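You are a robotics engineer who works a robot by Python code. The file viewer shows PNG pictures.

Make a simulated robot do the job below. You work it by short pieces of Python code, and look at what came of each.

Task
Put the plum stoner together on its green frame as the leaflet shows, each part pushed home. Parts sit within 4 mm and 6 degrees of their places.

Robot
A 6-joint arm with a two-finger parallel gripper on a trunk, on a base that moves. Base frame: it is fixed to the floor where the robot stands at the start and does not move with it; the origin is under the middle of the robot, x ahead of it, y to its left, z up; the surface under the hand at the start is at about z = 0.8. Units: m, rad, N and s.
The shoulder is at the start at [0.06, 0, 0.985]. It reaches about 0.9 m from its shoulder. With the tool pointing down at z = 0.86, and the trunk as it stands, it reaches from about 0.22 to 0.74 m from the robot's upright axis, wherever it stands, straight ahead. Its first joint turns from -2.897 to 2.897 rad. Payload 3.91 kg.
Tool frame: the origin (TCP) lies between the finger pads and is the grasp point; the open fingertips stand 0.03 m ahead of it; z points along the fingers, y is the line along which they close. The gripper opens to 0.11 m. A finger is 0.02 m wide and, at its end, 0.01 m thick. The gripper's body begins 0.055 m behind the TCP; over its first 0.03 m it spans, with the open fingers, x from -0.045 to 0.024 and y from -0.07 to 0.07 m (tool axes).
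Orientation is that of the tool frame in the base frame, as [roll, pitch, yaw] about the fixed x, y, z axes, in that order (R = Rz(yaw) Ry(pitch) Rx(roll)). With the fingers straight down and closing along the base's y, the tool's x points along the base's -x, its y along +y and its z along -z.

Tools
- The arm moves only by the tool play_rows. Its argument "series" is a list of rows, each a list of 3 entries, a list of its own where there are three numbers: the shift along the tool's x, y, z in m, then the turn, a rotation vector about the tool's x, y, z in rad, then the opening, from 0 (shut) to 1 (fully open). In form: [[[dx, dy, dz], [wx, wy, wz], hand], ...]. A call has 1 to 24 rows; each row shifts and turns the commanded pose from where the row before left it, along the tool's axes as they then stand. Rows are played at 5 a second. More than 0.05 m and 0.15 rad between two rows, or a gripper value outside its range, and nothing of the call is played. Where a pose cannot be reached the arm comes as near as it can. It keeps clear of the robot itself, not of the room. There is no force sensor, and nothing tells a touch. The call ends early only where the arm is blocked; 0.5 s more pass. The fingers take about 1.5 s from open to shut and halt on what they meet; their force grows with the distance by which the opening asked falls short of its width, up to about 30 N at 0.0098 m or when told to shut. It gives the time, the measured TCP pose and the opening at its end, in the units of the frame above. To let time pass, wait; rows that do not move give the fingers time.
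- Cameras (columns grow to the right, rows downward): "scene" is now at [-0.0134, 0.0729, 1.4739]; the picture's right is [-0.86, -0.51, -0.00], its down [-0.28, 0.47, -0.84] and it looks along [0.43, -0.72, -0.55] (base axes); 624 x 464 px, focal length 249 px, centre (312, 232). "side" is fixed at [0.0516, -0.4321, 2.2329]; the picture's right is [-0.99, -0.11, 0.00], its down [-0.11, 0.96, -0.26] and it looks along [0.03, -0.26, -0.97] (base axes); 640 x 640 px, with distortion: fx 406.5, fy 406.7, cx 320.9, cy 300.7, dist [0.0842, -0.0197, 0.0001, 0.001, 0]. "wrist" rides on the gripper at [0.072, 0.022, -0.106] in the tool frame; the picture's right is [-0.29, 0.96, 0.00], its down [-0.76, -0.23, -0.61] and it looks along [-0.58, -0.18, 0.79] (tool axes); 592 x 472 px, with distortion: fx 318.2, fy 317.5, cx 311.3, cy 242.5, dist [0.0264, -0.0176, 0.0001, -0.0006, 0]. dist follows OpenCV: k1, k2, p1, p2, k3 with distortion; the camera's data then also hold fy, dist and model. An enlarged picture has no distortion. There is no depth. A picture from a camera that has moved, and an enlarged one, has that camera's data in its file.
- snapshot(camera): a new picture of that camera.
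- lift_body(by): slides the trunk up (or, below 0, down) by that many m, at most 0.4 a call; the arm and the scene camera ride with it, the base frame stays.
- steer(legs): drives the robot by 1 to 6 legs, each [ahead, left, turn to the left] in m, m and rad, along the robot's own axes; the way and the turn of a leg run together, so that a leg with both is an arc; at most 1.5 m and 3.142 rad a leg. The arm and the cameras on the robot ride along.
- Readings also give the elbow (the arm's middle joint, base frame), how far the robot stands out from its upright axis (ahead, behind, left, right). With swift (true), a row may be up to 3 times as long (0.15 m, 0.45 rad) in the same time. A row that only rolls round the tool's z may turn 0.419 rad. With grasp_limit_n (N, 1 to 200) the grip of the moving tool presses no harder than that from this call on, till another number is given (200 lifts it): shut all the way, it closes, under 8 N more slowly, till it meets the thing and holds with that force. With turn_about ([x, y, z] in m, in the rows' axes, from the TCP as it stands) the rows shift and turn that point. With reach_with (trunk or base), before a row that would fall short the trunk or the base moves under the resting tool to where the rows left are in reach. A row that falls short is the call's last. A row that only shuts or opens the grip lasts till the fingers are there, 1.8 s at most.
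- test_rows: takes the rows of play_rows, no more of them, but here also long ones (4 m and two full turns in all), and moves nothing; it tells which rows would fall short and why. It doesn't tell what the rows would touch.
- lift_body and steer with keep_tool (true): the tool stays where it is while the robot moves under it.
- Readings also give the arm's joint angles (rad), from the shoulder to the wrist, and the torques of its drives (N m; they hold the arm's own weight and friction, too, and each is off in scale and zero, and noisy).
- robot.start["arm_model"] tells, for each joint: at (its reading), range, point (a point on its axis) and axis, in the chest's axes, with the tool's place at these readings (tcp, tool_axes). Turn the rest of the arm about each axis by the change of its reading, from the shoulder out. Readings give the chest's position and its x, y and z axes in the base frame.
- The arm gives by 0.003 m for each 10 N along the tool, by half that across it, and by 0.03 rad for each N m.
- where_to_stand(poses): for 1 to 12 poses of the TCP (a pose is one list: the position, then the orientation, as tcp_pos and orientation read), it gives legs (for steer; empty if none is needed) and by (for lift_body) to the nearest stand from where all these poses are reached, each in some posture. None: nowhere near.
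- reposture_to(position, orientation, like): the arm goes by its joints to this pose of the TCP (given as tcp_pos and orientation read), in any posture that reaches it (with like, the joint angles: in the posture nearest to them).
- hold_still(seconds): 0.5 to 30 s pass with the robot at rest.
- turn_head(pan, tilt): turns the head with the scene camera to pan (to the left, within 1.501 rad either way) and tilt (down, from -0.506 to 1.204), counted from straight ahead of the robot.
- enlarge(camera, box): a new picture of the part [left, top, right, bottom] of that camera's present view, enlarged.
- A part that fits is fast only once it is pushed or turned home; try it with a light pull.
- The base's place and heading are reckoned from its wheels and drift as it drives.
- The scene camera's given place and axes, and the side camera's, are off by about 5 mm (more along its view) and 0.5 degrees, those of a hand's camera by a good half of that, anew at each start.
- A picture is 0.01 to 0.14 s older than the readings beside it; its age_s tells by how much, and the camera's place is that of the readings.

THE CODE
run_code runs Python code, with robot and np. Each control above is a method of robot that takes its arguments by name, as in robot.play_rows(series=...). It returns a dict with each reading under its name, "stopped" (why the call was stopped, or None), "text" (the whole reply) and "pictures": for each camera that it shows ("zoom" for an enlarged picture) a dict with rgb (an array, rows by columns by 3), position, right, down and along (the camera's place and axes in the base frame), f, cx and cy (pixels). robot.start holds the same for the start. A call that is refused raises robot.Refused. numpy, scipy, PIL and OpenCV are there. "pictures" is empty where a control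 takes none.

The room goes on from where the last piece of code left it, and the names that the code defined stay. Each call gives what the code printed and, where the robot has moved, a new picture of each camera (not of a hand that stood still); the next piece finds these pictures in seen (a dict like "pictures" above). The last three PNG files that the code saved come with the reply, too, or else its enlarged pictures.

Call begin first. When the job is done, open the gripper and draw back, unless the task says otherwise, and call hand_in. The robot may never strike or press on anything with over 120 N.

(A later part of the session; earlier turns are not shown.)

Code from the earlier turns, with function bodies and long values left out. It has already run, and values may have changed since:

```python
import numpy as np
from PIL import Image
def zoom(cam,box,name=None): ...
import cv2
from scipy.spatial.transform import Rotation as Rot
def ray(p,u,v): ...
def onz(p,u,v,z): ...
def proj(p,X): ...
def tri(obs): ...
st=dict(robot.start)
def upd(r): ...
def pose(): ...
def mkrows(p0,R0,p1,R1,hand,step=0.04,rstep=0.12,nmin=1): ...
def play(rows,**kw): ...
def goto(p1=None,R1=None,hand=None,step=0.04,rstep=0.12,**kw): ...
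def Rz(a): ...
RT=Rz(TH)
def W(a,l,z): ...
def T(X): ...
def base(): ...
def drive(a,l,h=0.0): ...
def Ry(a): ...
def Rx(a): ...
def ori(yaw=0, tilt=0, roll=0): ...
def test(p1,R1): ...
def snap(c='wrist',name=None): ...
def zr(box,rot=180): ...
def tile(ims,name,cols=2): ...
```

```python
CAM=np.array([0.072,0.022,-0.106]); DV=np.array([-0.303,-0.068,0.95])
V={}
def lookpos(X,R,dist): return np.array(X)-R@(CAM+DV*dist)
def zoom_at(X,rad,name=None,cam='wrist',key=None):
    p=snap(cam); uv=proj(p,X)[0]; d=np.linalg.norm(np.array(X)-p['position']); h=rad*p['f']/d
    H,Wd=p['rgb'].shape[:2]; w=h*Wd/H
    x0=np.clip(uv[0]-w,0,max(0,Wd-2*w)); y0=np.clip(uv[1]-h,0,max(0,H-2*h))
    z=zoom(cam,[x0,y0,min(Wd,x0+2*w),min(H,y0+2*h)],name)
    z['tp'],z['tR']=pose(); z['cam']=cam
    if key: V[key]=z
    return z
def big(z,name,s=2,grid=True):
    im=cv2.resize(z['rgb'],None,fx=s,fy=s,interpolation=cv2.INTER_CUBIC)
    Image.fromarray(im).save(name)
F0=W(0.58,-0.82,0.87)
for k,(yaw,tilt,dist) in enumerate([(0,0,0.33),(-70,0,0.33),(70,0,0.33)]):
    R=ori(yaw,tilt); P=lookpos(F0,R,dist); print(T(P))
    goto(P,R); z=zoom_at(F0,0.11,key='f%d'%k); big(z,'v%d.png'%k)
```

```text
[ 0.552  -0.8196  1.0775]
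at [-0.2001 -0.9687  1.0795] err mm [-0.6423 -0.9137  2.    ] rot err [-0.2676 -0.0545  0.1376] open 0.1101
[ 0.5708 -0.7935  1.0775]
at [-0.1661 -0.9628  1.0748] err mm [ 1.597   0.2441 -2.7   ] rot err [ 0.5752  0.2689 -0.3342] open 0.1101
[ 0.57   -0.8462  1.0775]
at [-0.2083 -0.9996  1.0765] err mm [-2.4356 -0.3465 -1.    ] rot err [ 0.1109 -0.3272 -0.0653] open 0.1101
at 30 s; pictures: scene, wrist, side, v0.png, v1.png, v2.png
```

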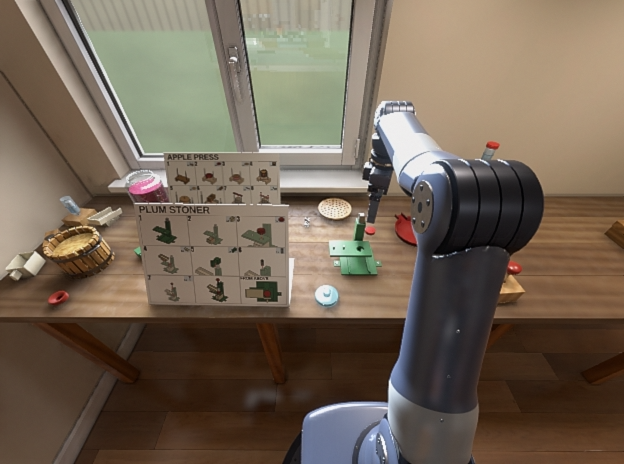

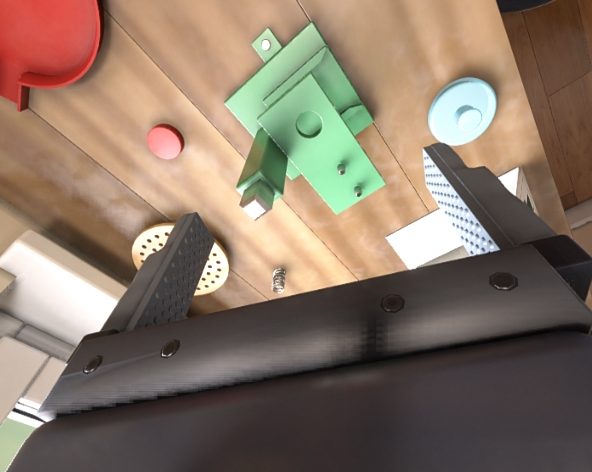

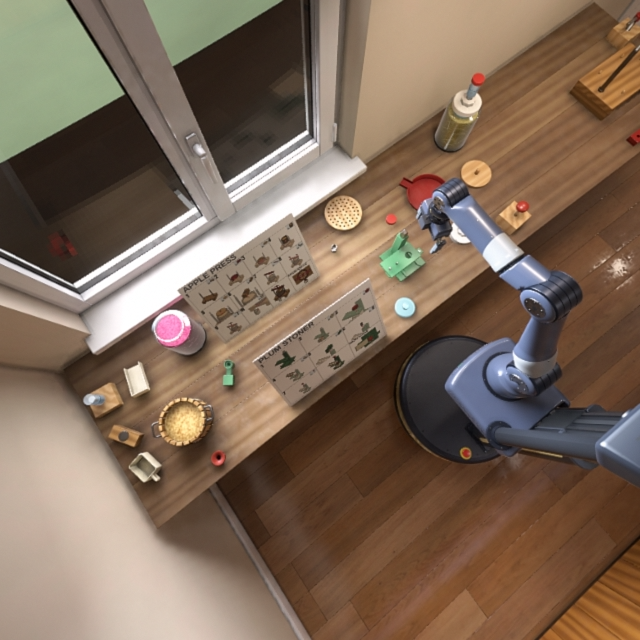

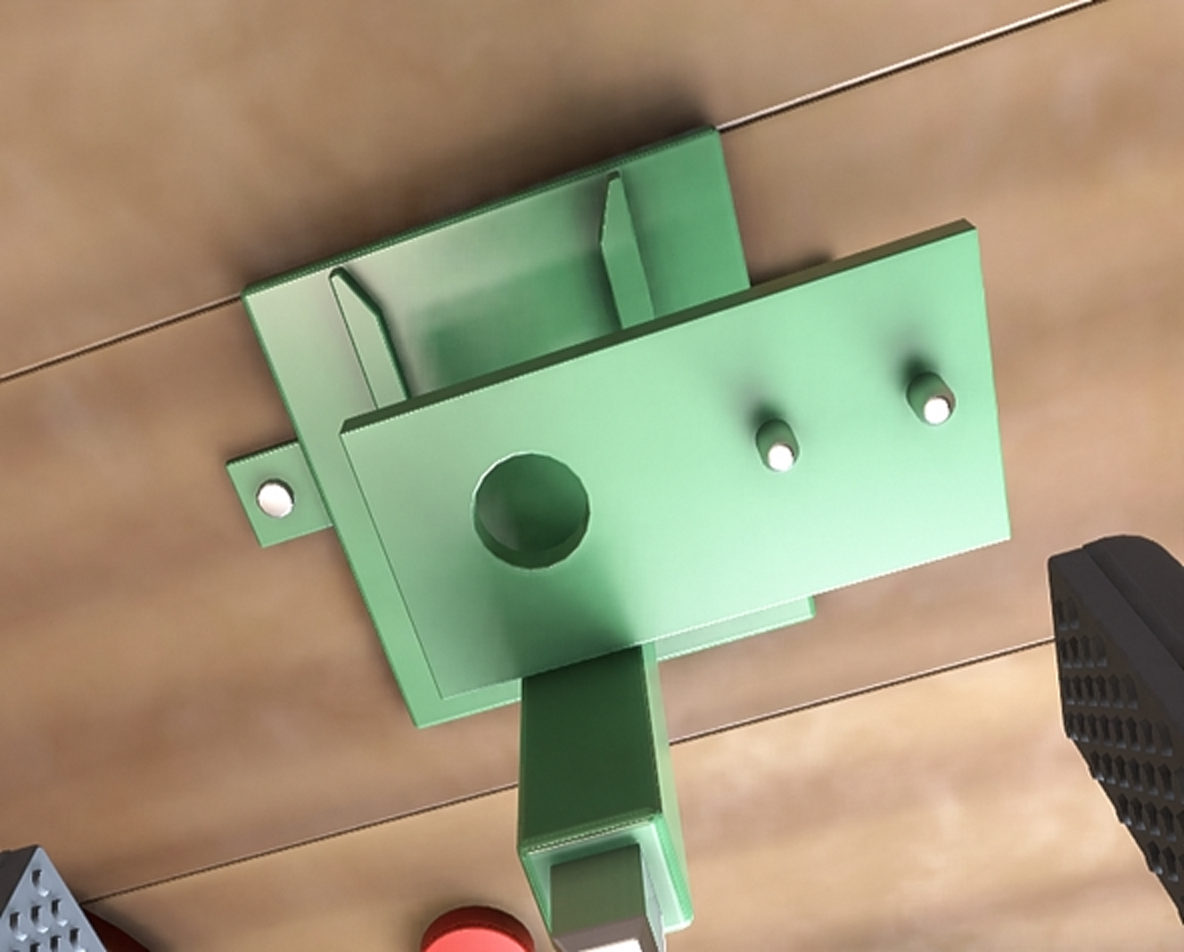

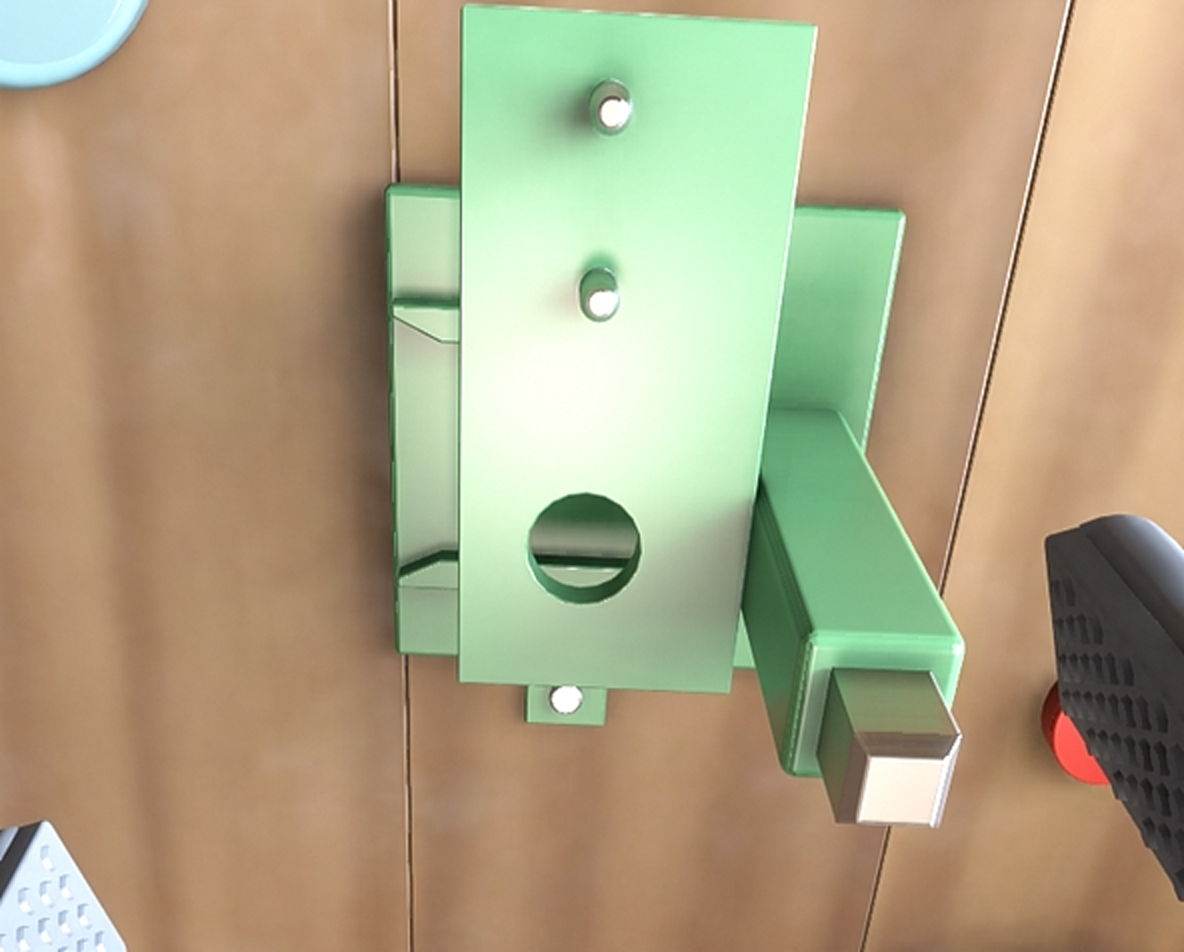

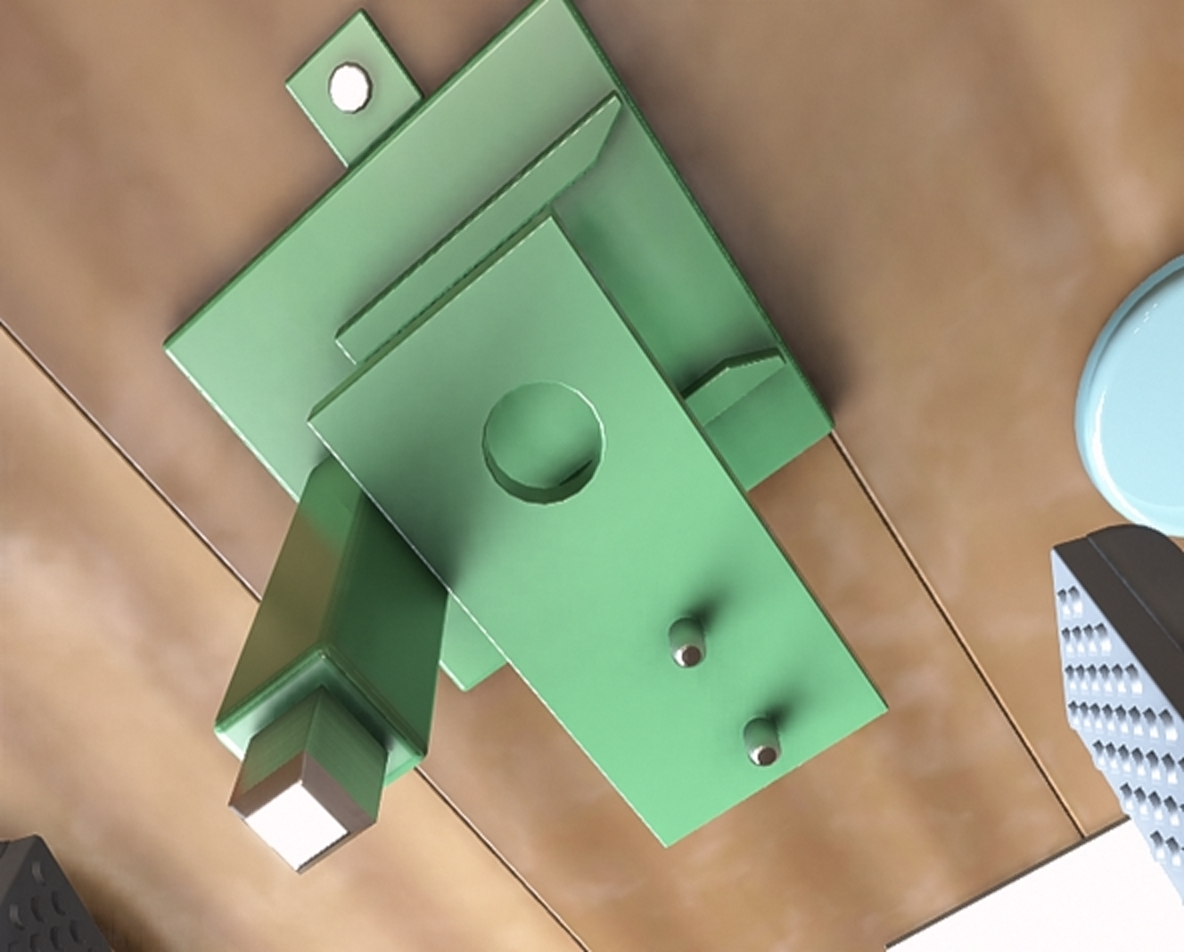

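```python
obs=dict(
FR={'f0':(342,434),'f1':(460,681),'f2':(552,216)},
FL={'f0':(976,229),'f1':(464,7),'f2':(887,709)},
BL={'f0':(1010,539),'f1':(816,26),'f2':(667,847)},
BR={'f0':(441,698),'f1':(729,692),'f2':(309,420)},
pin1={'f0':(780,457),'f1':(600,302),'f2':(688,656)},
pin2={'f0':(936,410),'f1':(612,112),'f2':(764,755)},
hole={'f0':(531,510),'f1':(584,547),'f2':(544,442)},
screwR={'f0':(275,498),'f1':(566,699),'f2':(350,88)},
tenon={'f1':(902,789),'f2':(296,825)},
bFL={'f0':(716,133),'f1':(390,192),'f2':(831,428)},
bBR={'f0':(418,726),'f2':(166,347)},
bBL={'f0':(814,616),'f1':(903,215),'f2':(465,689)},
bFR={'f0':(245,295),'f1':(400,653)},
tenbase={'f0':(639,845),'f1':(833,671)},
railR={'f0':(376,316),'f1':(441,560),'f2':(596,163)},
railL={'f0':(603,243),'f1':(441,341),'f2':(728,368)},
)
def triV(o,s=2): return tri([(V[k],u/s,v/s) for k,(u,v) in o.items()])
for n,o in obs.items():
    X,e=triV(o); print(n,T(X),e*1000)
for k in V:
    z=V[k]; Rc=np.stack([z['right'],z['down'],z['along']],1); print(z['tR'].T@(z['position']-z['tp']),Rot.from_matrix(z['tR'].T@Rc).as_rotvec(),z['f'],z['cx'],z['cy'],z['rgb'].shape, z.get('fy'))
```

```text
FR [ 0.5535 -0.8671  0.8795] [0.3135 2.1652 2.0551]
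FL [ 0.5533 -0.736   0.8789] [0.5434 2.3715 2.1035]
BL [ 0.6163 -0.736   0.8794] [0.7714 2.4558 2.0058]
BR [ 0.6166 -0.8674  0.8787] [0.7013 2.1226 2.0585]
pin1 [ 0.5806 -0.7812  0.8911] [0.7197 2.5768 2.2746]
pin2 [ 0.5805 -0.7497  0.8909] [0.7084 2.5022 2.1011]
hole [ 0.5805 -0.8341  0.8782] [0.5749 2.2343 2.0752]
screwR [ 0.5805 -0.9051  0.8111] [0.5602 2.5098 2.7363]
tenon [ 0.6322 -0.8339  0.979 ] [2.0846 2.0846]
bFL [ 0.5328 -0.7765  0.8125] [0.293  2.5633 2.4968]
bBR [ 0.655  -0.8925  0.8103] [1.3222 1.3222]
bBL [ 0.6532 -0.7759  0.8112] [0.6637 2.7362 2.3735]
bFR [ 0.5316 -0.8908  0.816 ] [1.0031 1.0031]
tenbase [ 0.6215 -0.8249  0.9544] [0.8725 0.8725]
railR [ 0.545  -0.8617  0.8207] [0.9275 2.5171 2.4979]
railL [ 0.5453 -0.8067  0.8206] [0.3367 2.6569 2.4307]
[ 0.0723  0.0209 -0.1054] [-0.4486 -0.6039  1.7938] 713.8 275.3 491.0 (476, 592, 3) None
[ 0.0722  0.0215 -0.1066] [-0.4496 -0.6047  1.7916] 705.9 276.5 478.4 (476, 592, 3) None
[ 0.0733  0.0213 -0.1082] [-0.4492 -0.6086  1.7906] 716.3 276.3 486.5 (476, 592, 3) None
at 30 s; pictures: none, as the robot has not moved
```

```python
print(st['tcp_pos'],st['orientation'],st['joint angles'])
r=robot.snapshot(camera='wrist'); print(r.keys()); print(r['text']); print(r['pictures']['wrist']['position'])
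for i in range(3):
    r=upd(robot.hold_still(seconds=0.5)); p=snap(); tp,tR=pose(); print(r['tcp_pos'],r['orientation'],r['joint angles'],p['position'],tR.T@(p['position']-tp), r['chest position'])
print(V['f2']['position'])
```

```text
[-0.2083, -0.9996, 1.0765] [-3.141, 0.006, -2.717] [0.033, 0.574, 0.0, 0.977, 0.005, 1.587, -1.248]
dict_keys(['stopped', 'text', 'taken', 'pictures'])
taken
[-0.2845 -1.0106  1.1842]
[-0.208, -0.9992, 1.0768] [-3.141, 0.006, -2.717] [0.031, 0.572, 0.0, 0.977, 0.005, 1.587, -1.244] [-0.2842 -1.0101  1.1846] [ 0.0733  0.0214 -0.1083] [-0.5953, -0.5835, 0.9844]
[-0.208, -0.9992, 1.0768] [-3.141, 0.006, -2.719] [0.031, 0.572, 0.0, 0.977, 0.005, 1.587, -1.244] [-0.2831 -1.0087  1.1843] [ 0.0717  0.0221 -0.1079] [-0.5953, -0.5835, 0.9844]
[-0.208, -0.9992, 1.0768] [-3.141, 0.006, -2.719] [0.031, 0.572, 0.0, 0.977, 0.005, 1.587, -1.244] [-0.2831 -1.0087  1.1843] [ 0.0717  0.0221 -0.1079] [-0.5953, -0.5835, 0.9844]
[-0.2845 -1.0106  1.1842]
at 31 s; pictures: scene, wrist, side
```

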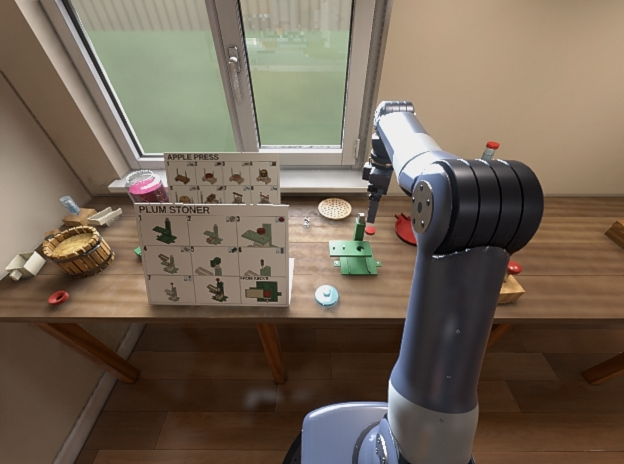

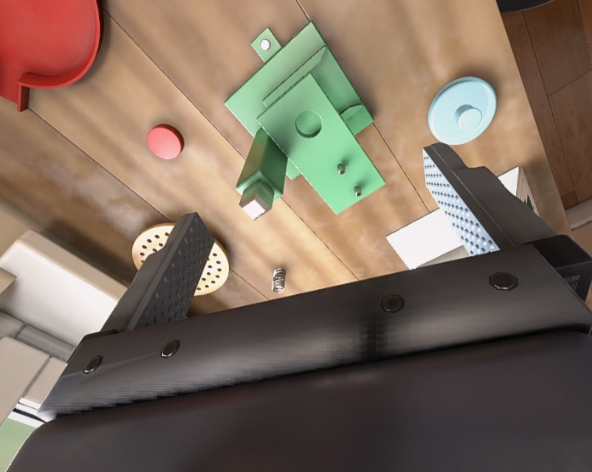

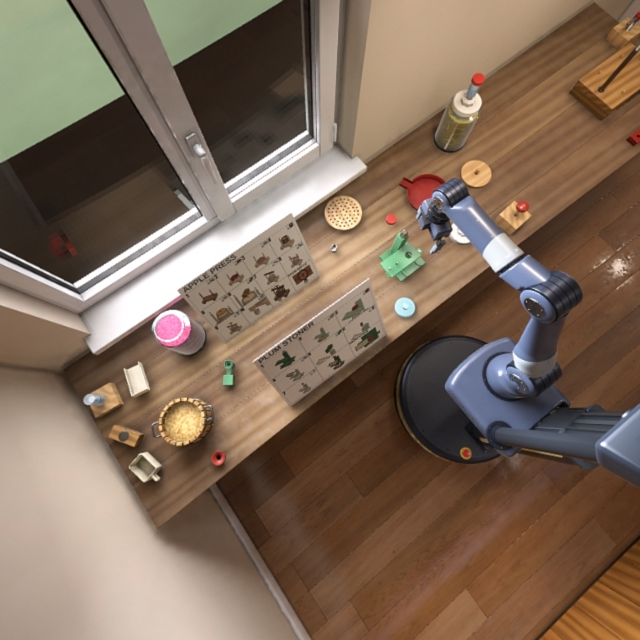

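```python
def settle(t=0.5): upd(robot.hold_still(seconds=t))
F0=W(0.595,-0.81,0.90)
views=[(120,0,0,0.30),(150,5,0,0.32),(60,20,0,0.30),(20,30,0,0.32),(0,20,0,0.28),(0,40,0,0.33),(-20,25,0,0.30),(-45,10,0,0.28),(-110,0,0,0.31),(-150,0,0,0.33),(-60,-10,0,0.36),(0,-15,0,0.30),(30,0,0,0.40)]
for k,(yaw,tilt,roll,dist) in enumerate(views):
    R=ori(yaw,tilt,roll); P=lookpos(F0,R,dist); print(k,T(P),T(P+R@CAM))
```

```text
0 [ 0.6058 -0.8256  1.079 ] [ 0.6228 -0.8989  1.185 ]
1 [ 0.6316 -0.8309  1.0951] [ 0.6907 -0.8904  1.1944]
2 [ 0.5569 -0.8792  1.0617] [ 0.4859 -0.9582  1.1367]
3 [ 0.4817 -0.8515  1.059 ] [ 0.3658 -0.8703  1.1148]
4 [ 0.5282 -0.813   1.046 ] [ 0.4243 -0.791   1.1209]
5 [ 0.4402 -0.8096  1.041 ] [ 0.3169 -0.7876  1.0759]
6 [ 0.5073 -0.7798  1.0542] [ 0.4114 -0.7215  1.1199]
7 [ 0.5643 -0.7835  1.0553] [ 0.5167 -0.7048  1.1472]
8 [ 0.6016 -0.7891  1.0885] [ 0.6469 -0.7289  1.1945]
9 [ 0.6195 -0.7964  1.1075] [ 0.6928 -0.7794  1.2135]
10 [ 0.5994 -0.8126  1.1389] [ 0.5922 -0.7562  1.2557]
11 [ 0.6231 -0.8116  1.0778] [ 0.581  -0.7896  1.1988]
12 [ 0.5498 -0.8301  1.174 ] [ 0.4764 -0.847   1.28  ]
at 31 s; pictures: none, as the robot has not moved
```

```python
for k,(yaw,tilt,roll,dist) in enumerate(views):
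    R=ori(yaw,tilt,roll); P=lookpos(F0,R,dist)
    if k==10:
        goto(P,ori(-110,0,0))
    r=goto(P,R)
    if r.get('stopped'): break
    settle(); z=zoom_at(F0,0.12,key='g%d'%k)
ks=[k for k in V if k[0]=='g']
tile([Image.fromarray(V[k]['rgb']).resize((394,317)) for k in ks],'a.png',cols=4)
```

```text
at [-0.1664 -1.0117  1.0802] err mm [-0.3041 -1.249   1.2   ] rot err [-0.0955  0.2994  0.2974] open 0.1101
at [-0.1503 -1.0306  1.0951] err mm [1.5495 1.9577 0.0289] rot err [ 0.1189 -0.0631  0.2555] open 0.1101
at [-0.2401 -1.0131  1.0604] err mm [-1.4427 -0.1007 -1.3408] rot err [-0.0655 -0.3083 -0.315 ] open 0.1101
at [-0.2714 -0.9398  1.0602] err mm [0.0244 0.1033 1.207 ] rot err [-0.3299  0.0676  0.2888] open 0.1101
at [-0.2083 -0.9465  1.0448] err mm [ 3.0906 -0.3367 -1.1593] rot err [-0.0534  0.1427 -0.5431] open 0.1101
at [-0.2719 -0.8806  1.042 ] err mm [-1.3549  0.2809  1.0374] rot err [ 0.0179 -0.0075  0.2675] open 0.1101
at [-0.203  -0.9087  1.0528] err mm [-0.6749 -0.7181 -1.4416] rot err [-0.0291  0.2488 -0.0839] open 0.1101
at [-0.1648 -0.951   1.0562] err mm [0.2832 0.3597 0.8604] rot err [ 0.0856 -0.2037 -0.0329] open 0.1101
at [-0.1448 -0.9811  1.0888] err mm [-1.8405  0.8228  0.3   ] rot err [ 0.1215  0.3695 -0.0425] open 0.1101
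at [-0.1347 -1.0008  1.1066] err mm [ 1.0124 -1.0282 -0.9   ] rot err [0.1585 0.0152 0.0229] open 0.1101
at [-0.161  -0.9982  1.1396] err mm [ 0.3645 -1.4156  0.7465] rot err [ 0.0165 -0.1184  0.13  ] open 0.1101
at [-0.1611 -0.9942  1.139 ] err mm [0.2645 2.5844 0.1465] rot err [-0.2097 -0.2105 -0.1253] open 0.1101
at [-0.1544 -1.0015  1.1097] err mm [-10.3435  11.4964  31.9076] rot err [ -2.8886  -1.2235 -33.3106] open 0.1101
at [-0.2101 -0.9742  1.1739] err mm [-1.5612 -0.6278 -0.1   ] rot err [-0.4255 -0.1191 -0.0117] open 0.1101
at 63 s; pictures: scene, wrist, side, a.png
```

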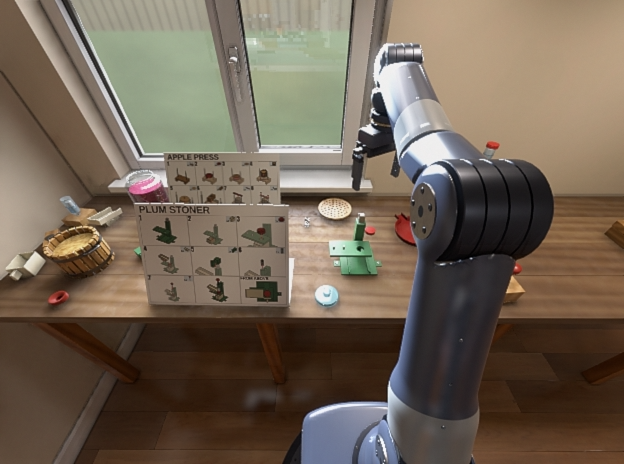

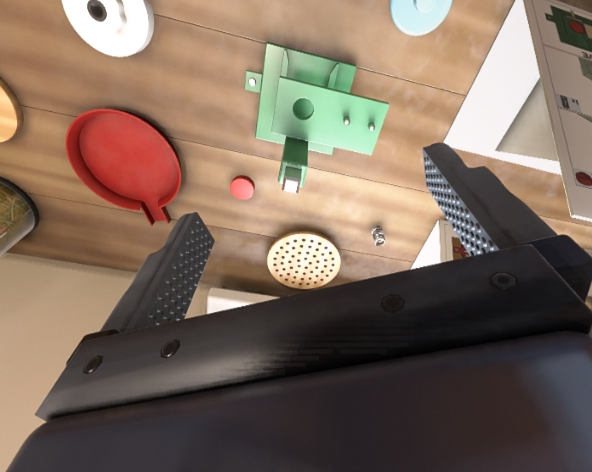

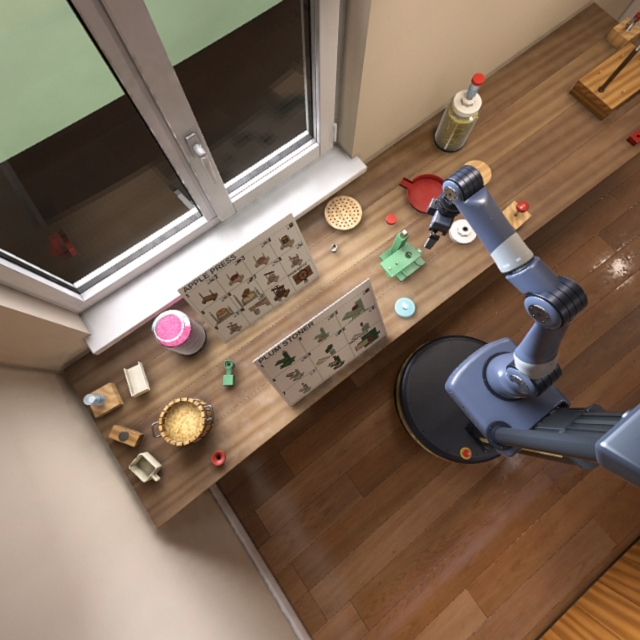

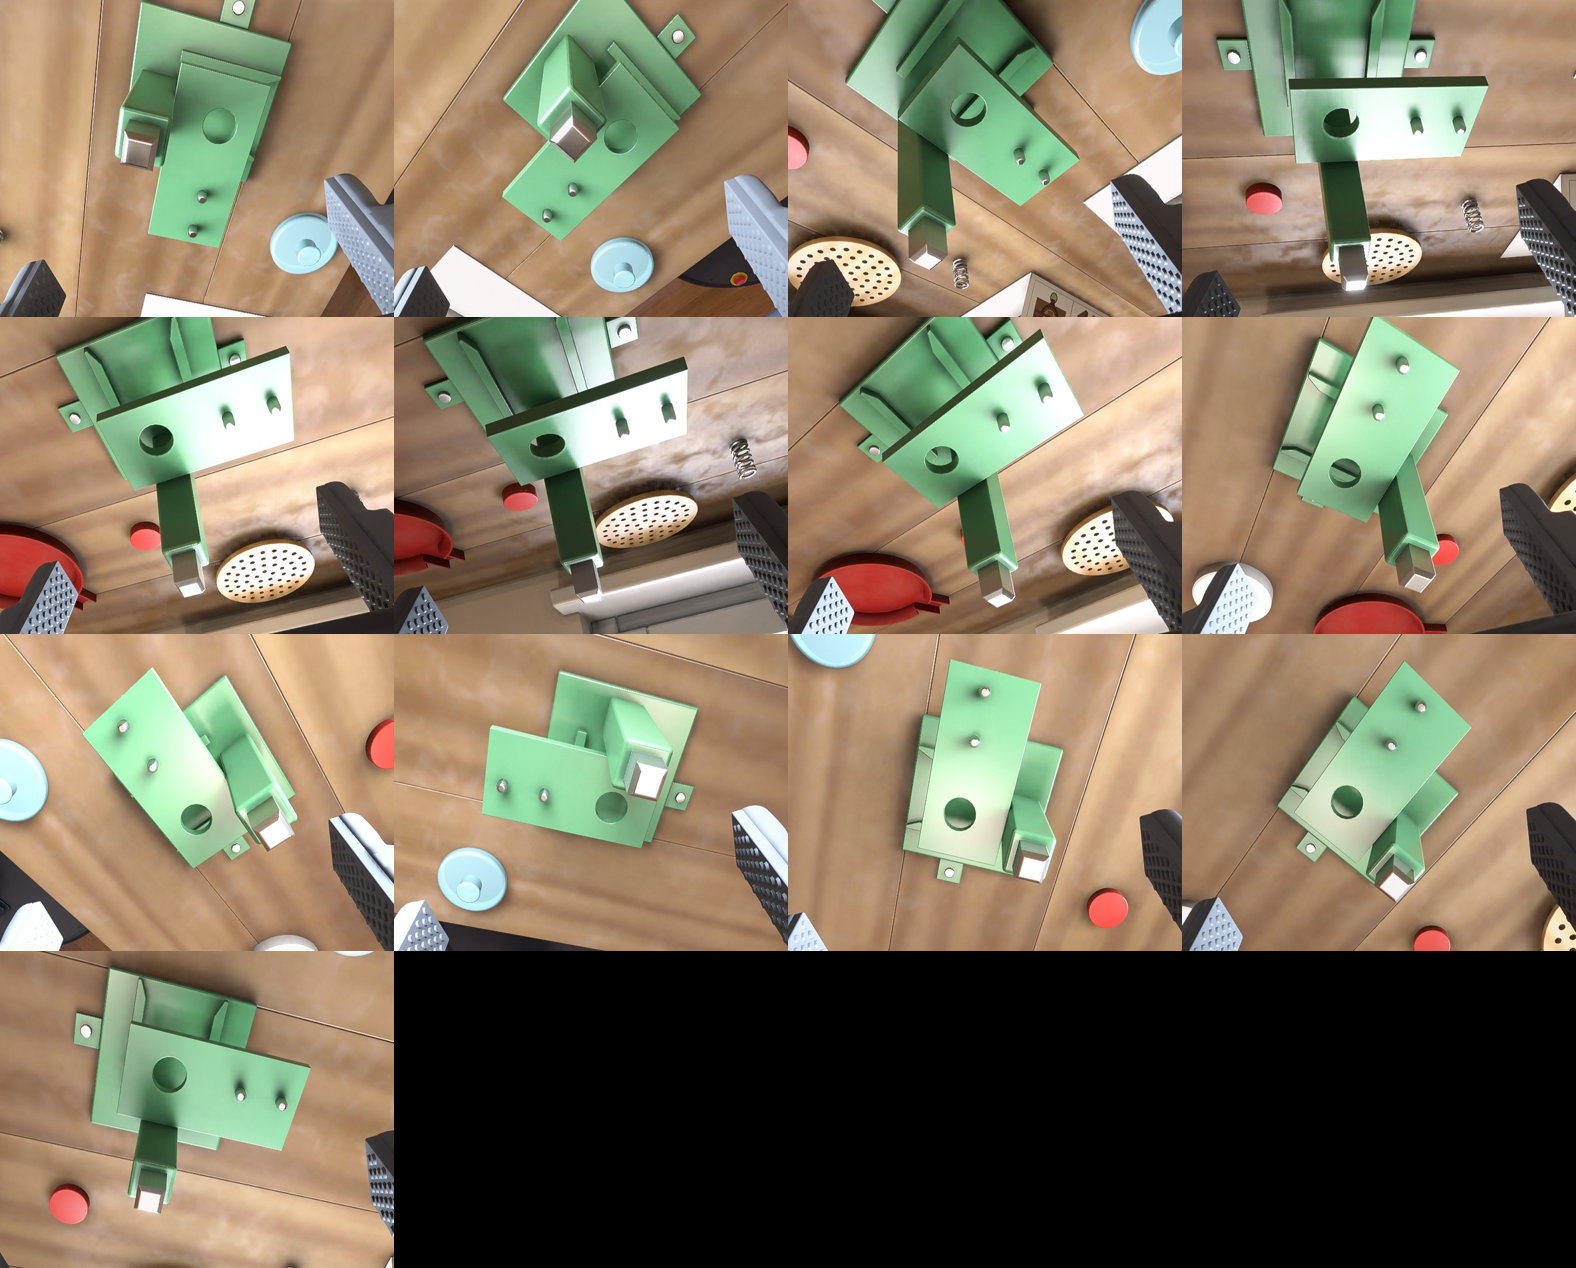

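```python
from scipy.optimize import least_squares
from scipy.ndimage import map_coordinates, gaussian_filter
def camR(z): 
    return Rot.from_matrix(np.stack([z['right'],z['down'],z['along']],1)).as_matrix()
wk=list(V)
MP=np.mean([V[k]['tR'].T@(V[k]['position']-V[k]['tp']) for k in wk],0)
MR=Rot.from_matrix([V[k]['tR'].T@camR(V[k]) for k in wk]).mean().as_matrix()
print(MP,MR.T, np.std([V[k]['tR'].T@(V[k]['position']-V[k]['tp']) for k in wk],0))
def rv2R(v): return Rot.from_rotvec(v).as_matrix()
def toolpose(z):
    R2=camR(z)@MR.T; p2=z['position']-R2@MP
    R=Rot.from_matrix([R2,z['tR']]).mean().as_matrix()
    return (p2+z['tp'])/2,R
HE=np.zeros(6)
def campose(z,he=None,d=None):
    he=HE if he is None else he
    if 'tpose' not in z: z['tpose']=toolpose(z)
    p,R=z['tpose']
    if d is not None: p=p+d[:3]; R=rv2R(d[3:])@R
    return p+R@(MP+he[:3]), R@MR@rv2R(he[3:])
def pr(z,cp,X):
    c=(np.atleast_2d(X)-cp[0])@cp[1]
    return np.stack([z['f']*c[:,0]/c[:,2]+z['cx'],z['f']*c[:,1]/c[:,2]+z['cy']],1)
names=list(obs)
def res(x):
    he=x[:6];X=x[6:].reshape(-1,3);r=[]
    for i,n in enumerate(names):
        for k,(u,v) in obs[n].items():
            r+=list(pr(V[k],campose(V[k],he),X[i])[0]-[u/2,v/2])
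    return np.r_[r,he[:3]/0.003*2,he[3:]/0.005*2]
x0=np.r_[np.zeros(6),np.concatenate([triV(obs[n])[0] for n in names])]
s=least_squares(res,x0,x_scale=0.001,loss='soft_l1'); print(s.x[:6],np.std(s.fun))
X=s.x[6:].reshape(-1,3); h=X[names.index('hole')]
print(T(h))
for n,x in zip(names,X): print(n,T(x-h)*1000)
HE=s.x[:6].copy()
```

```text
[ 0.0722  0.0217 -0.1065] [[-0.2906  0.9569  0.0002]
 [-0.7595 -0.2305 -0.6083]
 [-0.582  -0.1769  0.7937]] [0.0012 0.0008 0.0008]
[ 0.0003  0.0019 -0.0003 -0.0003  0.0012 -0.0002] 0.8698452003774896
[ 0.5806 -0.8328  0.8781]
FR [-27.0676 -33.2336   1.3036]
FL [-27.437   98.1872   0.9898]
BL [35.5083 98.4604  1.426 ]
BR [ 36.1898 -33.1704   0.4837]
pin1 [-0.0206 53.1398 12.6716]
pin2 [-0.212  84.6098 12.6858]
hole [0. 0. 0.]
screwR [  0.2774 -71.1405 -67.0468]
tenon [ 51.7165   0.0344 100.3452]
bFL [-47.8347  57.5229 -65.6835]
bBR [ 73.2045 -57.6844 -66.647 ]
bBL [ 72.4785  58.4632 -66.8314]
bFR [-47.6423 -56.6999 -61.5989]
tenbase [42.0193  9.6941 77.258 ]
railR [-35.4334 -27.6936 -57.349 ]
railL [-35.23    27.2625 -57.6938]
at 63 s; pictures: none, as the robot has not moved
```

```python
def line(a,b,n=8,m=0.08):
    a=np.array(a,float);b=np.array(b,float);t=np.linspace(m,1-m,n)[:,None]
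    return a+(b-a)*t,np.tile((b-a)/np.linalg.norm(b-a),(n,1))
def loop(pts,n=8): return [line(pts[i],pts[(i+1)%len(pts)],n) for i in range(len(pts))]
def rect(x0,x1,y0,y1,z,n=8): return loop([(x0,y0,z),(x1,y0,z),(x1,y1,z),(x0,y1,z)],n)
def circ(c,r,n=24):
    t=np.arange(n)*2*np.pi/n
    return np.array(c)+r*np.stack([np.cos(t),np.sin(t),0*t],1),np.stack([-np.sin(t),np.cos(t),0*t],1)
def sil(x,y,z0,z1,r,cam,n=4):
    d=np.array([cam[0]-x,cam[1]-y]);D=np.linalg.norm(d);a=np.arctan2(d[1],d[0]);b=np.arccos(min(0.999,r/D))
    return [line((x+r*np.cos(a+s*b),y+r*np.sin(a+s*b),z0),(x+r*np.cos(a+s*b),y+r*np.sin(a+s*b),z1),n,0.15) for s in(1,-1)]
def box(x0,x1,y0,y1,z0,z1): return (np.array([[-1,0,0],[1,0,0],[0,-1,0],[0,1,0],[0,0,-1],[0,0,1.]]),np.array([-x0,x1,-y0,y1,-z0,z1]))
def cyl(x,y,r,z0,z1,n=24):
    t=np.arange(n)*2*np.pi/n;N=np.stack([np.cos(t),np.sin(t),0*t],1)
    return (np.r_[N,[[0,0,-1],[0,0,1.]]],np.r_[N@[x,y,0]+r*np.cos(np.pi/n),-z0,z1])
def hull(pts):
    from scipy.spatial import ConvexHull
    e=ConvexHull(np.array(pts,float)).equations; return (e[:,:3],-e[:,3])
def visible(P,cam,solids,eps=0.25):
    vis=np.ones(len(P),bool);D=cam-P
    for N,b in solids:
        num=(b-eps)[None]-P@N.T;den=D@N.T
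        with np.errstate(divide='ignore',invalid='ignore'): t=num/den
        lo=np.where(den<0,t,-np.inf).max(1);hi=np.where(den>0,t,np.inf).min(1)
        out=((np.abs(den)<1e-12)&(num<0)).any(1)
        vis&=~((np.maximum(lo,0)<np.minimum(hi,1))&~out)
    return vis
def cat(E): return np.concatenate([e[0] for e in E]),np.concatenate([e[1] for e in E])
def search(z,uv,nrm,rng,thr=4.0):
    if 'sm' not in z: z['sm']=[gaussian_filter(z['rgb'][:,:,c].astype(float),0.7) for c in range(3)]
    s=np.arange(-rng-1,rng+1.01,0.25);tg=np.stack([-nrm[:,1],nrm[:,0]],1);prof=0
    for o in(-1.5,0,1.5):
        q=uv[:,None]+s[None,:,None]*nrm[:,None]+o*tg[:,None]-0.5
        prof=prof+np.stack([map_coordinates(z['sm'][c],[q[...,1],q[...,0]],order=1,mode='nearest') for c in range(3)],-1)/3
    g=np.linalg.norm(prof[:,4:]-prof[:,:-4],axis=-1);ss=s[2:-2]
    pk=np.zeros_like(g,bool);pk[:,1:-1]=(g[:,1:-1]>=g[:,2:])&(g[:,1:-1]>g[:,:-2])
    sc=np.where(pk,np.sqrt(g)*np.exp(-0.5*(ss/(rng*0.9))**2),0);i=np.clip(sc.argmax(1),1,len(ss)-2);a=np.arange(len(uv))
    den=g[a,i-1]-2*g[a,i]+g[a,i+1];off=np.where(den<-1e-9,0.5*(g[a,i-1]-g[a,i+1])/np.minimum(den,-1e-9),0)
    H,Wd=z['rgb'].shape[:2]
    ok=(sc[a,i]>0)&(g[a,i]>thr)&(uv[:,0]>3)&(uv[:,1]>3)&(uv[:,0]<Wd-3)&(uv[:,1]<H-3)
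    return uv+nrm*(ss[i]+0.25*np.clip(off,-1,1))[:,None],ok
# objects: model in mm, pose (p in m, R)
def camlocal(cp,op): return op[1].T@(cp[0]-op[0])*1000
def oproj(z,cp,op,P): return pr(z,cp,op[0]+P@op[1].T/1000)
def match(z,cp,op,model,q,rng,extra=None):
    cl=camlocal(cp,op);E,So=model(q,cl,True);P,Tn=cat(E);vis=visible(P,cl,So)
    if extra:
        for op2,So2 in extra:
            P2=((op[0]+P@op[1].T/1000)-op2[0])@op2[1]*1000; vis&=visible(P2,camlocal(cp,op2),So2)
    uv=oproj(z,cp,op,P);t=oproj(z,cp,op,P+0.2*Tn)-uv;t/=np.linalg.norm(t,axis=1)[:,None]+1e-12
    nrm=np.stack([-t[:,1],t[:,0]],1);m,ok=search(z,uv,nrm,rng);ok&=vis
    return dict(i=np.where(ok)[0],m=m[ok],n=nrm[ok],uv=uv,vis=vis)
def eres(z,cp,op,model,q,M):
    P=cat(model(q,camlocal(cp,op),False)[0])[0][M['i']]
    return ((oproj(z,cp,op,P)-M['m'])*M['n']).sum(1)
def rob(r,c=0.7): return np.sign(r)*np.sqrt(c*c*np.log1p((r/c)**2))
def overlay(z,items,s=2,cp=None):
    im=cv2.resize(z['rgb'],None,fx=s,fy=s,interpolation=cv2.INTER_CUBIC);cp=cp or campose(z)
    for op,model,q in items:
        cl=camlocal(cp,op);E,So=model(q,cl,True);P,Tn=cat(E);vis=visible(P,cl,So)
        uv=oproj(z,cp,op,P)*s-0.5
        for u,v in zip(uv,vis):
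            if v and np.abs(u).max()<5000: cv2.circle(im,(int(round(u[0]*16)),int(round(u[1]*16))),24,(255,0,255),-1,cv2.LINE_AA,4)
    return Image.fromarray(im)
FQ=dict(px0=-27.2,px1=36,py0=-33.2,py1=98.3,pt=8,hr=12.5,p1=53.1,p2=84.6,pz=11.8,pr=4.2,ptr=2.5,tx=51.7,tw=9.6,tz=99.5,ttw=6.8,tc=3.5,tb=76.5,bx0=-48,bx1=73,by=58,bz=-67.5,ri=27.5,ro=34,rz=-58.3,cw=14.7)
def frame_model(q,cam,solid):
    g=q;E=rect(g['px0'],g['px1'],g['py0'],g['py1'],0,14)
    E+=[line((g['px0'],g['py0'],-g['pt']),(g['px0'],g['py1'],-g['pt']),12)]
    E+=[circ((0,0,0),g['hr'],32)]
    for y in(g['p1'],g['p2']): E+=[circ((0,y,g['pz']),g['ptr'],10)]+sil(0,y,1,g['pz']-2.5,g['pr'],cam,3)
    tx,tw,tt=g['tx'],g['tw'],g['ttw']
    E+=rect(tx-tt,tx+tt,-tt,tt,g['tz'],6)+rect(tx-tw,tx+tw,-tw,tw,g['tz']-g['tc'],6)+rect(tx-tw,tx+tw,-tw,tw,g['tb'],4)
    for a in(-1,1):
        for b in(-1,1): E+=[line((tx+a*tw,b*tw,g['tb']),(tx+a*tw,b*tw,g['tz']-g['tc']),5)]
    E+=rect(g['bx0'],g['bx1'],-g['by'],g['by'],g['bz'],8)
    for s_ in(-1,1): E+=[line((-34,s_*g['ri'],g['rz']),(36,s_*g['ri'],g['rz']),8),line((-44,s_*g['ro'],g['rz']),(36,s_*g['ro'],g['rz']),8)]
    So=[]
    if solid:
        cw=g['cw']
        So=[box(g['px0'],g['px1'],g['py0'],g['py1'],-g['pt'],0),box(tx-cw,tx+cw,-cw,cw,g['bz'],g['tb']),box(tx-tw,tx+tw,-tw,tw,g['tb'],g['tz']-g['tc']),
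            hull([(tx+a*w,b*w,zz) for a in(-1,1) for b in(-1,1) for w,zz in((tw,g['tz']-g['tc']),(tt,g['tz']))]),cyl(0,g['p1'],g['pr'],0,g['pz']-2),cyl(0,g['p2'],g['pr'],0,g['pz']-2)]
    return E,So
FP=(W(0.5806,-0.8328,0.879),RT.copy())
tile([overlay(V[k],[(FP,frame_model,FQ)],s=1.3) for k in('g1','g3','g7','g9')],'a.png')
```

```text
at 63 s; pictures: a.png
```

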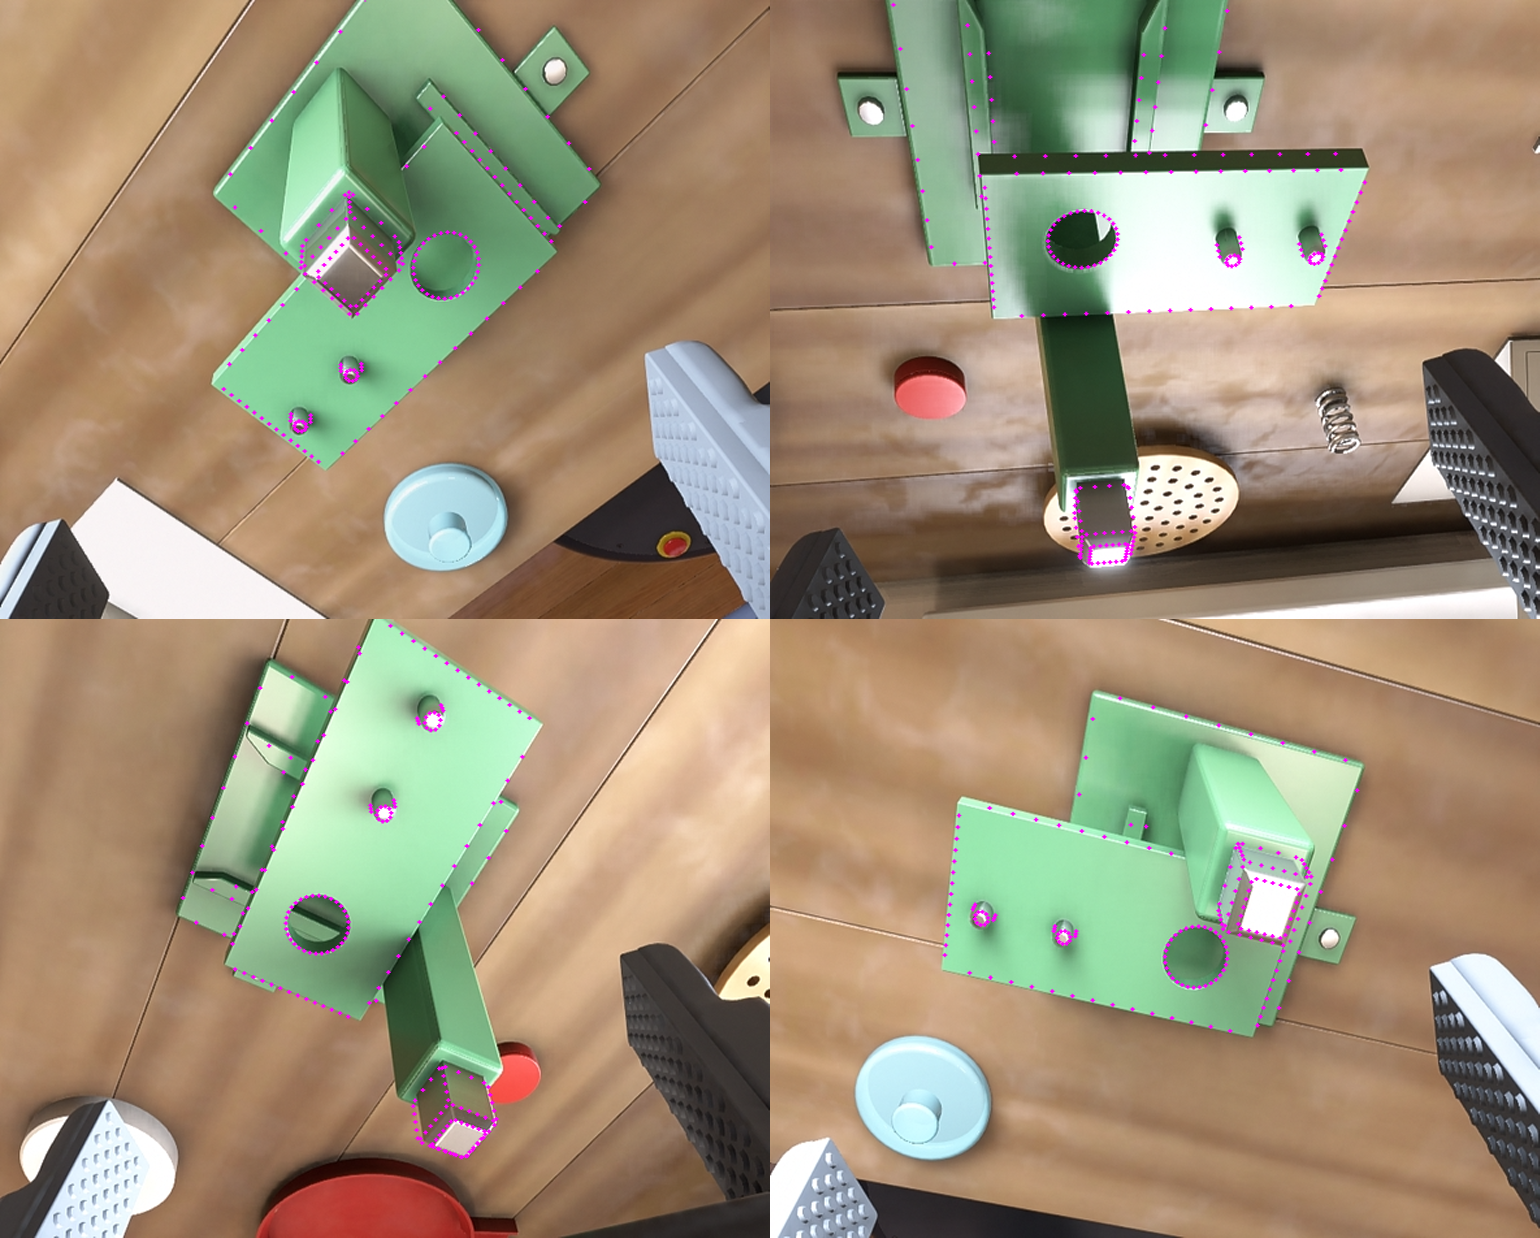

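```python
import time
def fit(keys,model,q,op,free=(),fit_he=False,rngs=(8,6,4,3,2,2),sp=0.0007,sr=0.002,tilt_sig=0.002,pose_sig=0.02,yaw_sig=0.3,qsig=3.0,D=None,pw=0.35,extra=None,verbose=True):
    global HE
    q=dict(q);q0=dict(q);free=list(free);op0=op
    n=len(keys);nq=len(free);x=np.zeros(12+nq+6*n);x[6:12]=HE
    if D: 
        for j,k in enumerate(keys):
            if k in D: x[12+nq+6*j:18+nq+6*j]=D[k]
    ps=np.broadcast_to(pose_sig,3)
    sig=np.r_[ps,tilt_sig,tilt_sig,yaw_sig,([0.003]*3+[0.005]*3) if fit_he else [1e-7]*6,[qsig]*nq,([sp]*3+[sr]*3)*n]
    mu=np.zeros_like(x)
    if not fit_he: mu[6:12]=HE
    def un(x,j):
        o=(op0[0]+x[:3],rv2R(x[3:6])@op0[1]);qq=dict(q0)
        for a,f in enumerate(free): qq[f]=q0[f]+x[12+a]
        return campose(V[keys[j]],x[6:12],x[12+nq+6*j:18+nq+6*j]),o,qq
    for rng in rngs:
        Ms=[]
        for j,k in enumerate(keys):
            cp,o,qq=un(x,j);Ms.append(match(V[k],cp,o,model,qq,rng,extra))
        for it in range(3):
            H=np.diag(1/sig**2);b=-(x-mu)/sig**2;allr=[]
            for j,k in enumerate(keys):
                idx=list(range(6))+(list(range(6,12)) if fit_he else [])+list(range(12,12+nq))+list(range(12+nq+6*j,18+nq+6*j))
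                def f(x):
                    cp,o,qq=un(x,j);return eres(V[k],cp,o,model,qq,Ms[j])
                r=f(x);J=np.zeros((len(r),len(idx)))
                if len(r)==0: continue
                for a,i in enumerate(idx):
                    e=0.01 if 12<=i<12+nq else 1e-5;x2=x.copy();x2[i]+=e;J[:,a]=(f(x2)-r)/e
                c=max(0.6,rng*0.35);w=pw/(1+(r/c)**2)/c**2*0.36
                H[np.ix_(idx,idx)]+=J.T@(J*w[:,None]);b[idx]-=J.T@(w*r);allr.append(r)
            x+=np.linalg.solve(H,b)
    C=np.sqrt(np.diag(np.linalg.inv(H)));r=np.concatenate(allr)
    _,o,qq=un(x,0);Dn={k:x[12+nq+6*j:18+nq+6*j].copy() for j,k in enumerate(keys)}
    if fit_he: HE=x[6:12].copy()
    if verbose:
        print('n',len(r),'med|r| %.2f inl %.2f'%(np.median(np.abs(r)),np.mean(np.abs(r)<0.8)),'pos',T(o[0]),'+-',C[:3]*1000,'rpy',Rot.from_matrix(RT.T@o[1]).as_euler('xyz',degrees=True),'+-',np.degrees(C[3:6]))
        if free: print({f:(round(qq[f],2),round(C[12+a],2)) for a,f in enumerate(free)})
        if fit_he: print('HE',HE*1000,C[6:12]*1000)
    return o,qq,Dn
t0=time.time()
keysF=[k for k in V if k[0] in 'fg']
FP,FQ,DF=fit(keysF,frame_model,FQ,FP,fit_he=True,rngs=(9,7,5),sp=0.001,sr=0.003)
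FP,FQ,DF=fit(keysF,frame_model,FQ,FP,free=[k for k in FQ if k!='cw'],fit_he=True,rngs=(4,3,2,2),D=DF)
print(time.time()-t0)
for k in DF: print(k,DF[k]*1000)
tile([overlay(V[k],[(FP,frame_model,FQ)],s=1.3,cp=campose(V[k],None,DF[k])) for k in('g1','g3','g7','g9')],'a.png')
```

```text
n 3525 med|r| 0.58 inl 0.60 pos [ 0.5808 -0.8324  0.8771] +- [0.3446 0.3465 1.245 ] rpy [ 0.022  -0.0666  0.113 ] +- [0.0741 0.0753 0.2435]
HE [ 1.1028  1.8538  2.7567 -1.6641  1.4921  3.3478] [0.5774 0.6442 1.2309 1.6343 2.7177 2.986 ]
n 3481 med|r| 0.28 inl 0.84 pos [ 0.5808 -0.8325  0.8766] +- [0.2622 0.244  0.9211] rpy [0.0888 0.0023 0.046 ] +- [0.0741 0.0721 0.1591]
{'px0': (np.float64(-27.61), np.float64(0.17)), 'px1': (np.float64(36.65), np.float64(0.22)), 'py0': (np.float64(-33.5), np.float64(0.2)), 'py1': (np.float64(99.13), np.float64(0.54)), 'pt': (np.float64(9.87), np.float64(0.23)), 'hr': (np.float64(12.58), np.float64(0.08)), 'p1': (np.float64(53.57), np.float64(0.31)), 'p2': (np.float64(85.34), np.float64(0.47)), 'pz': (np.float64(12.12), np.float64(0.25)), 'pr': (np.float64(3.92), np.float64(0.08)), 'ptr': (np.float64(2.32), np.float64(0.08)), 'tx': (np.float64(51.6), np.float64(0.32)), 'tw': (np.float64(8.95), np.float64(0.06)), 'tz': (np.float64(101.19), np.float64(0.6)), 'ttw': (np.float64(6.46), np.float64(0.07)), 'tc': (np.float64(3.48), np.float64(0.19)), 'tb': (np.float64(74.71), np.float64(0.53)), 'bx0': (np.float64(-48.29), np.float64(0.31)), 'bx1': (np.float64(73.98), np.float64(0.45)), 'by': (np.float64(58.93), np.float64(0.34)), 'bz': (np.float64(-68.01), np.float64(0.52)), 'ri': (np.float64(27.69), np.float64(0.2)), 'ro': (np.float64(35.45), np.float64(0.22)), 'rz': (np.float64(-59.75), np.float64(0.54))}
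HE [ 1.6141  1.8817 -0.168  -0.1791  0.952   5.4976] [0.6708 0.4289 1.6458 1.1531 1.8241 2.0147]
29.837459802627563
f0 [-0.3351 -0.013  -0.1721 -0.2465  0.5126  0.0742]
f1 [-0.0104 -0.1181  0.0601 -0.3352 -0.7455  0.0347]
f2 [ 0.8676  0.1756  0.3476 -0.2341 -0.5644 -0.1443]
g0 [ 0.3804 -0.6335 -0.224  -0.534   0.1815  0.0785]
g1 [-0.1531 -0.2118 -0.291  -0.0315 -0.0684 -0.2589]
g2 [-0.149   0.4948  0.0116  0.4404  0.0721  0.4753]
g3 [ 0.1484  0.2714 -0.2462  0.6042 -0.0402 -0.1602]
g4 [-0.9344  0.2473 -0.0248  0.6452  0.7927 -0.5947]
g5 [ 0.1213 -0.0637  0.4468 -0.1123 -1.0554 -0.2906]
g6 [ 0.4536  0.1037  0.1586  0.2587 -1.1018  0.0729]
g7 [-0.3964 -0.1216  0.1759 -0.131  -0.2555 -0.5098]
g8 [ 0.1289 -0.4072 -0.4545 -0.6402 -0.6635  0.3913]
g9 [ 0.1029 -0.2762  0.1875 -0.317   0.0575 -0.2242]
g10 [-0.4456 -0.101   0.0331 -0.9775  1.3745  0.6927]
g11 [-0.3175  0.4082  0.0347  0.166   0.6728  0.4237]
g12 [ 0.5385  0.2451 -0.0428 -0.7638  0.1566  0.8413]
at 63 s; pictures: a.png
```

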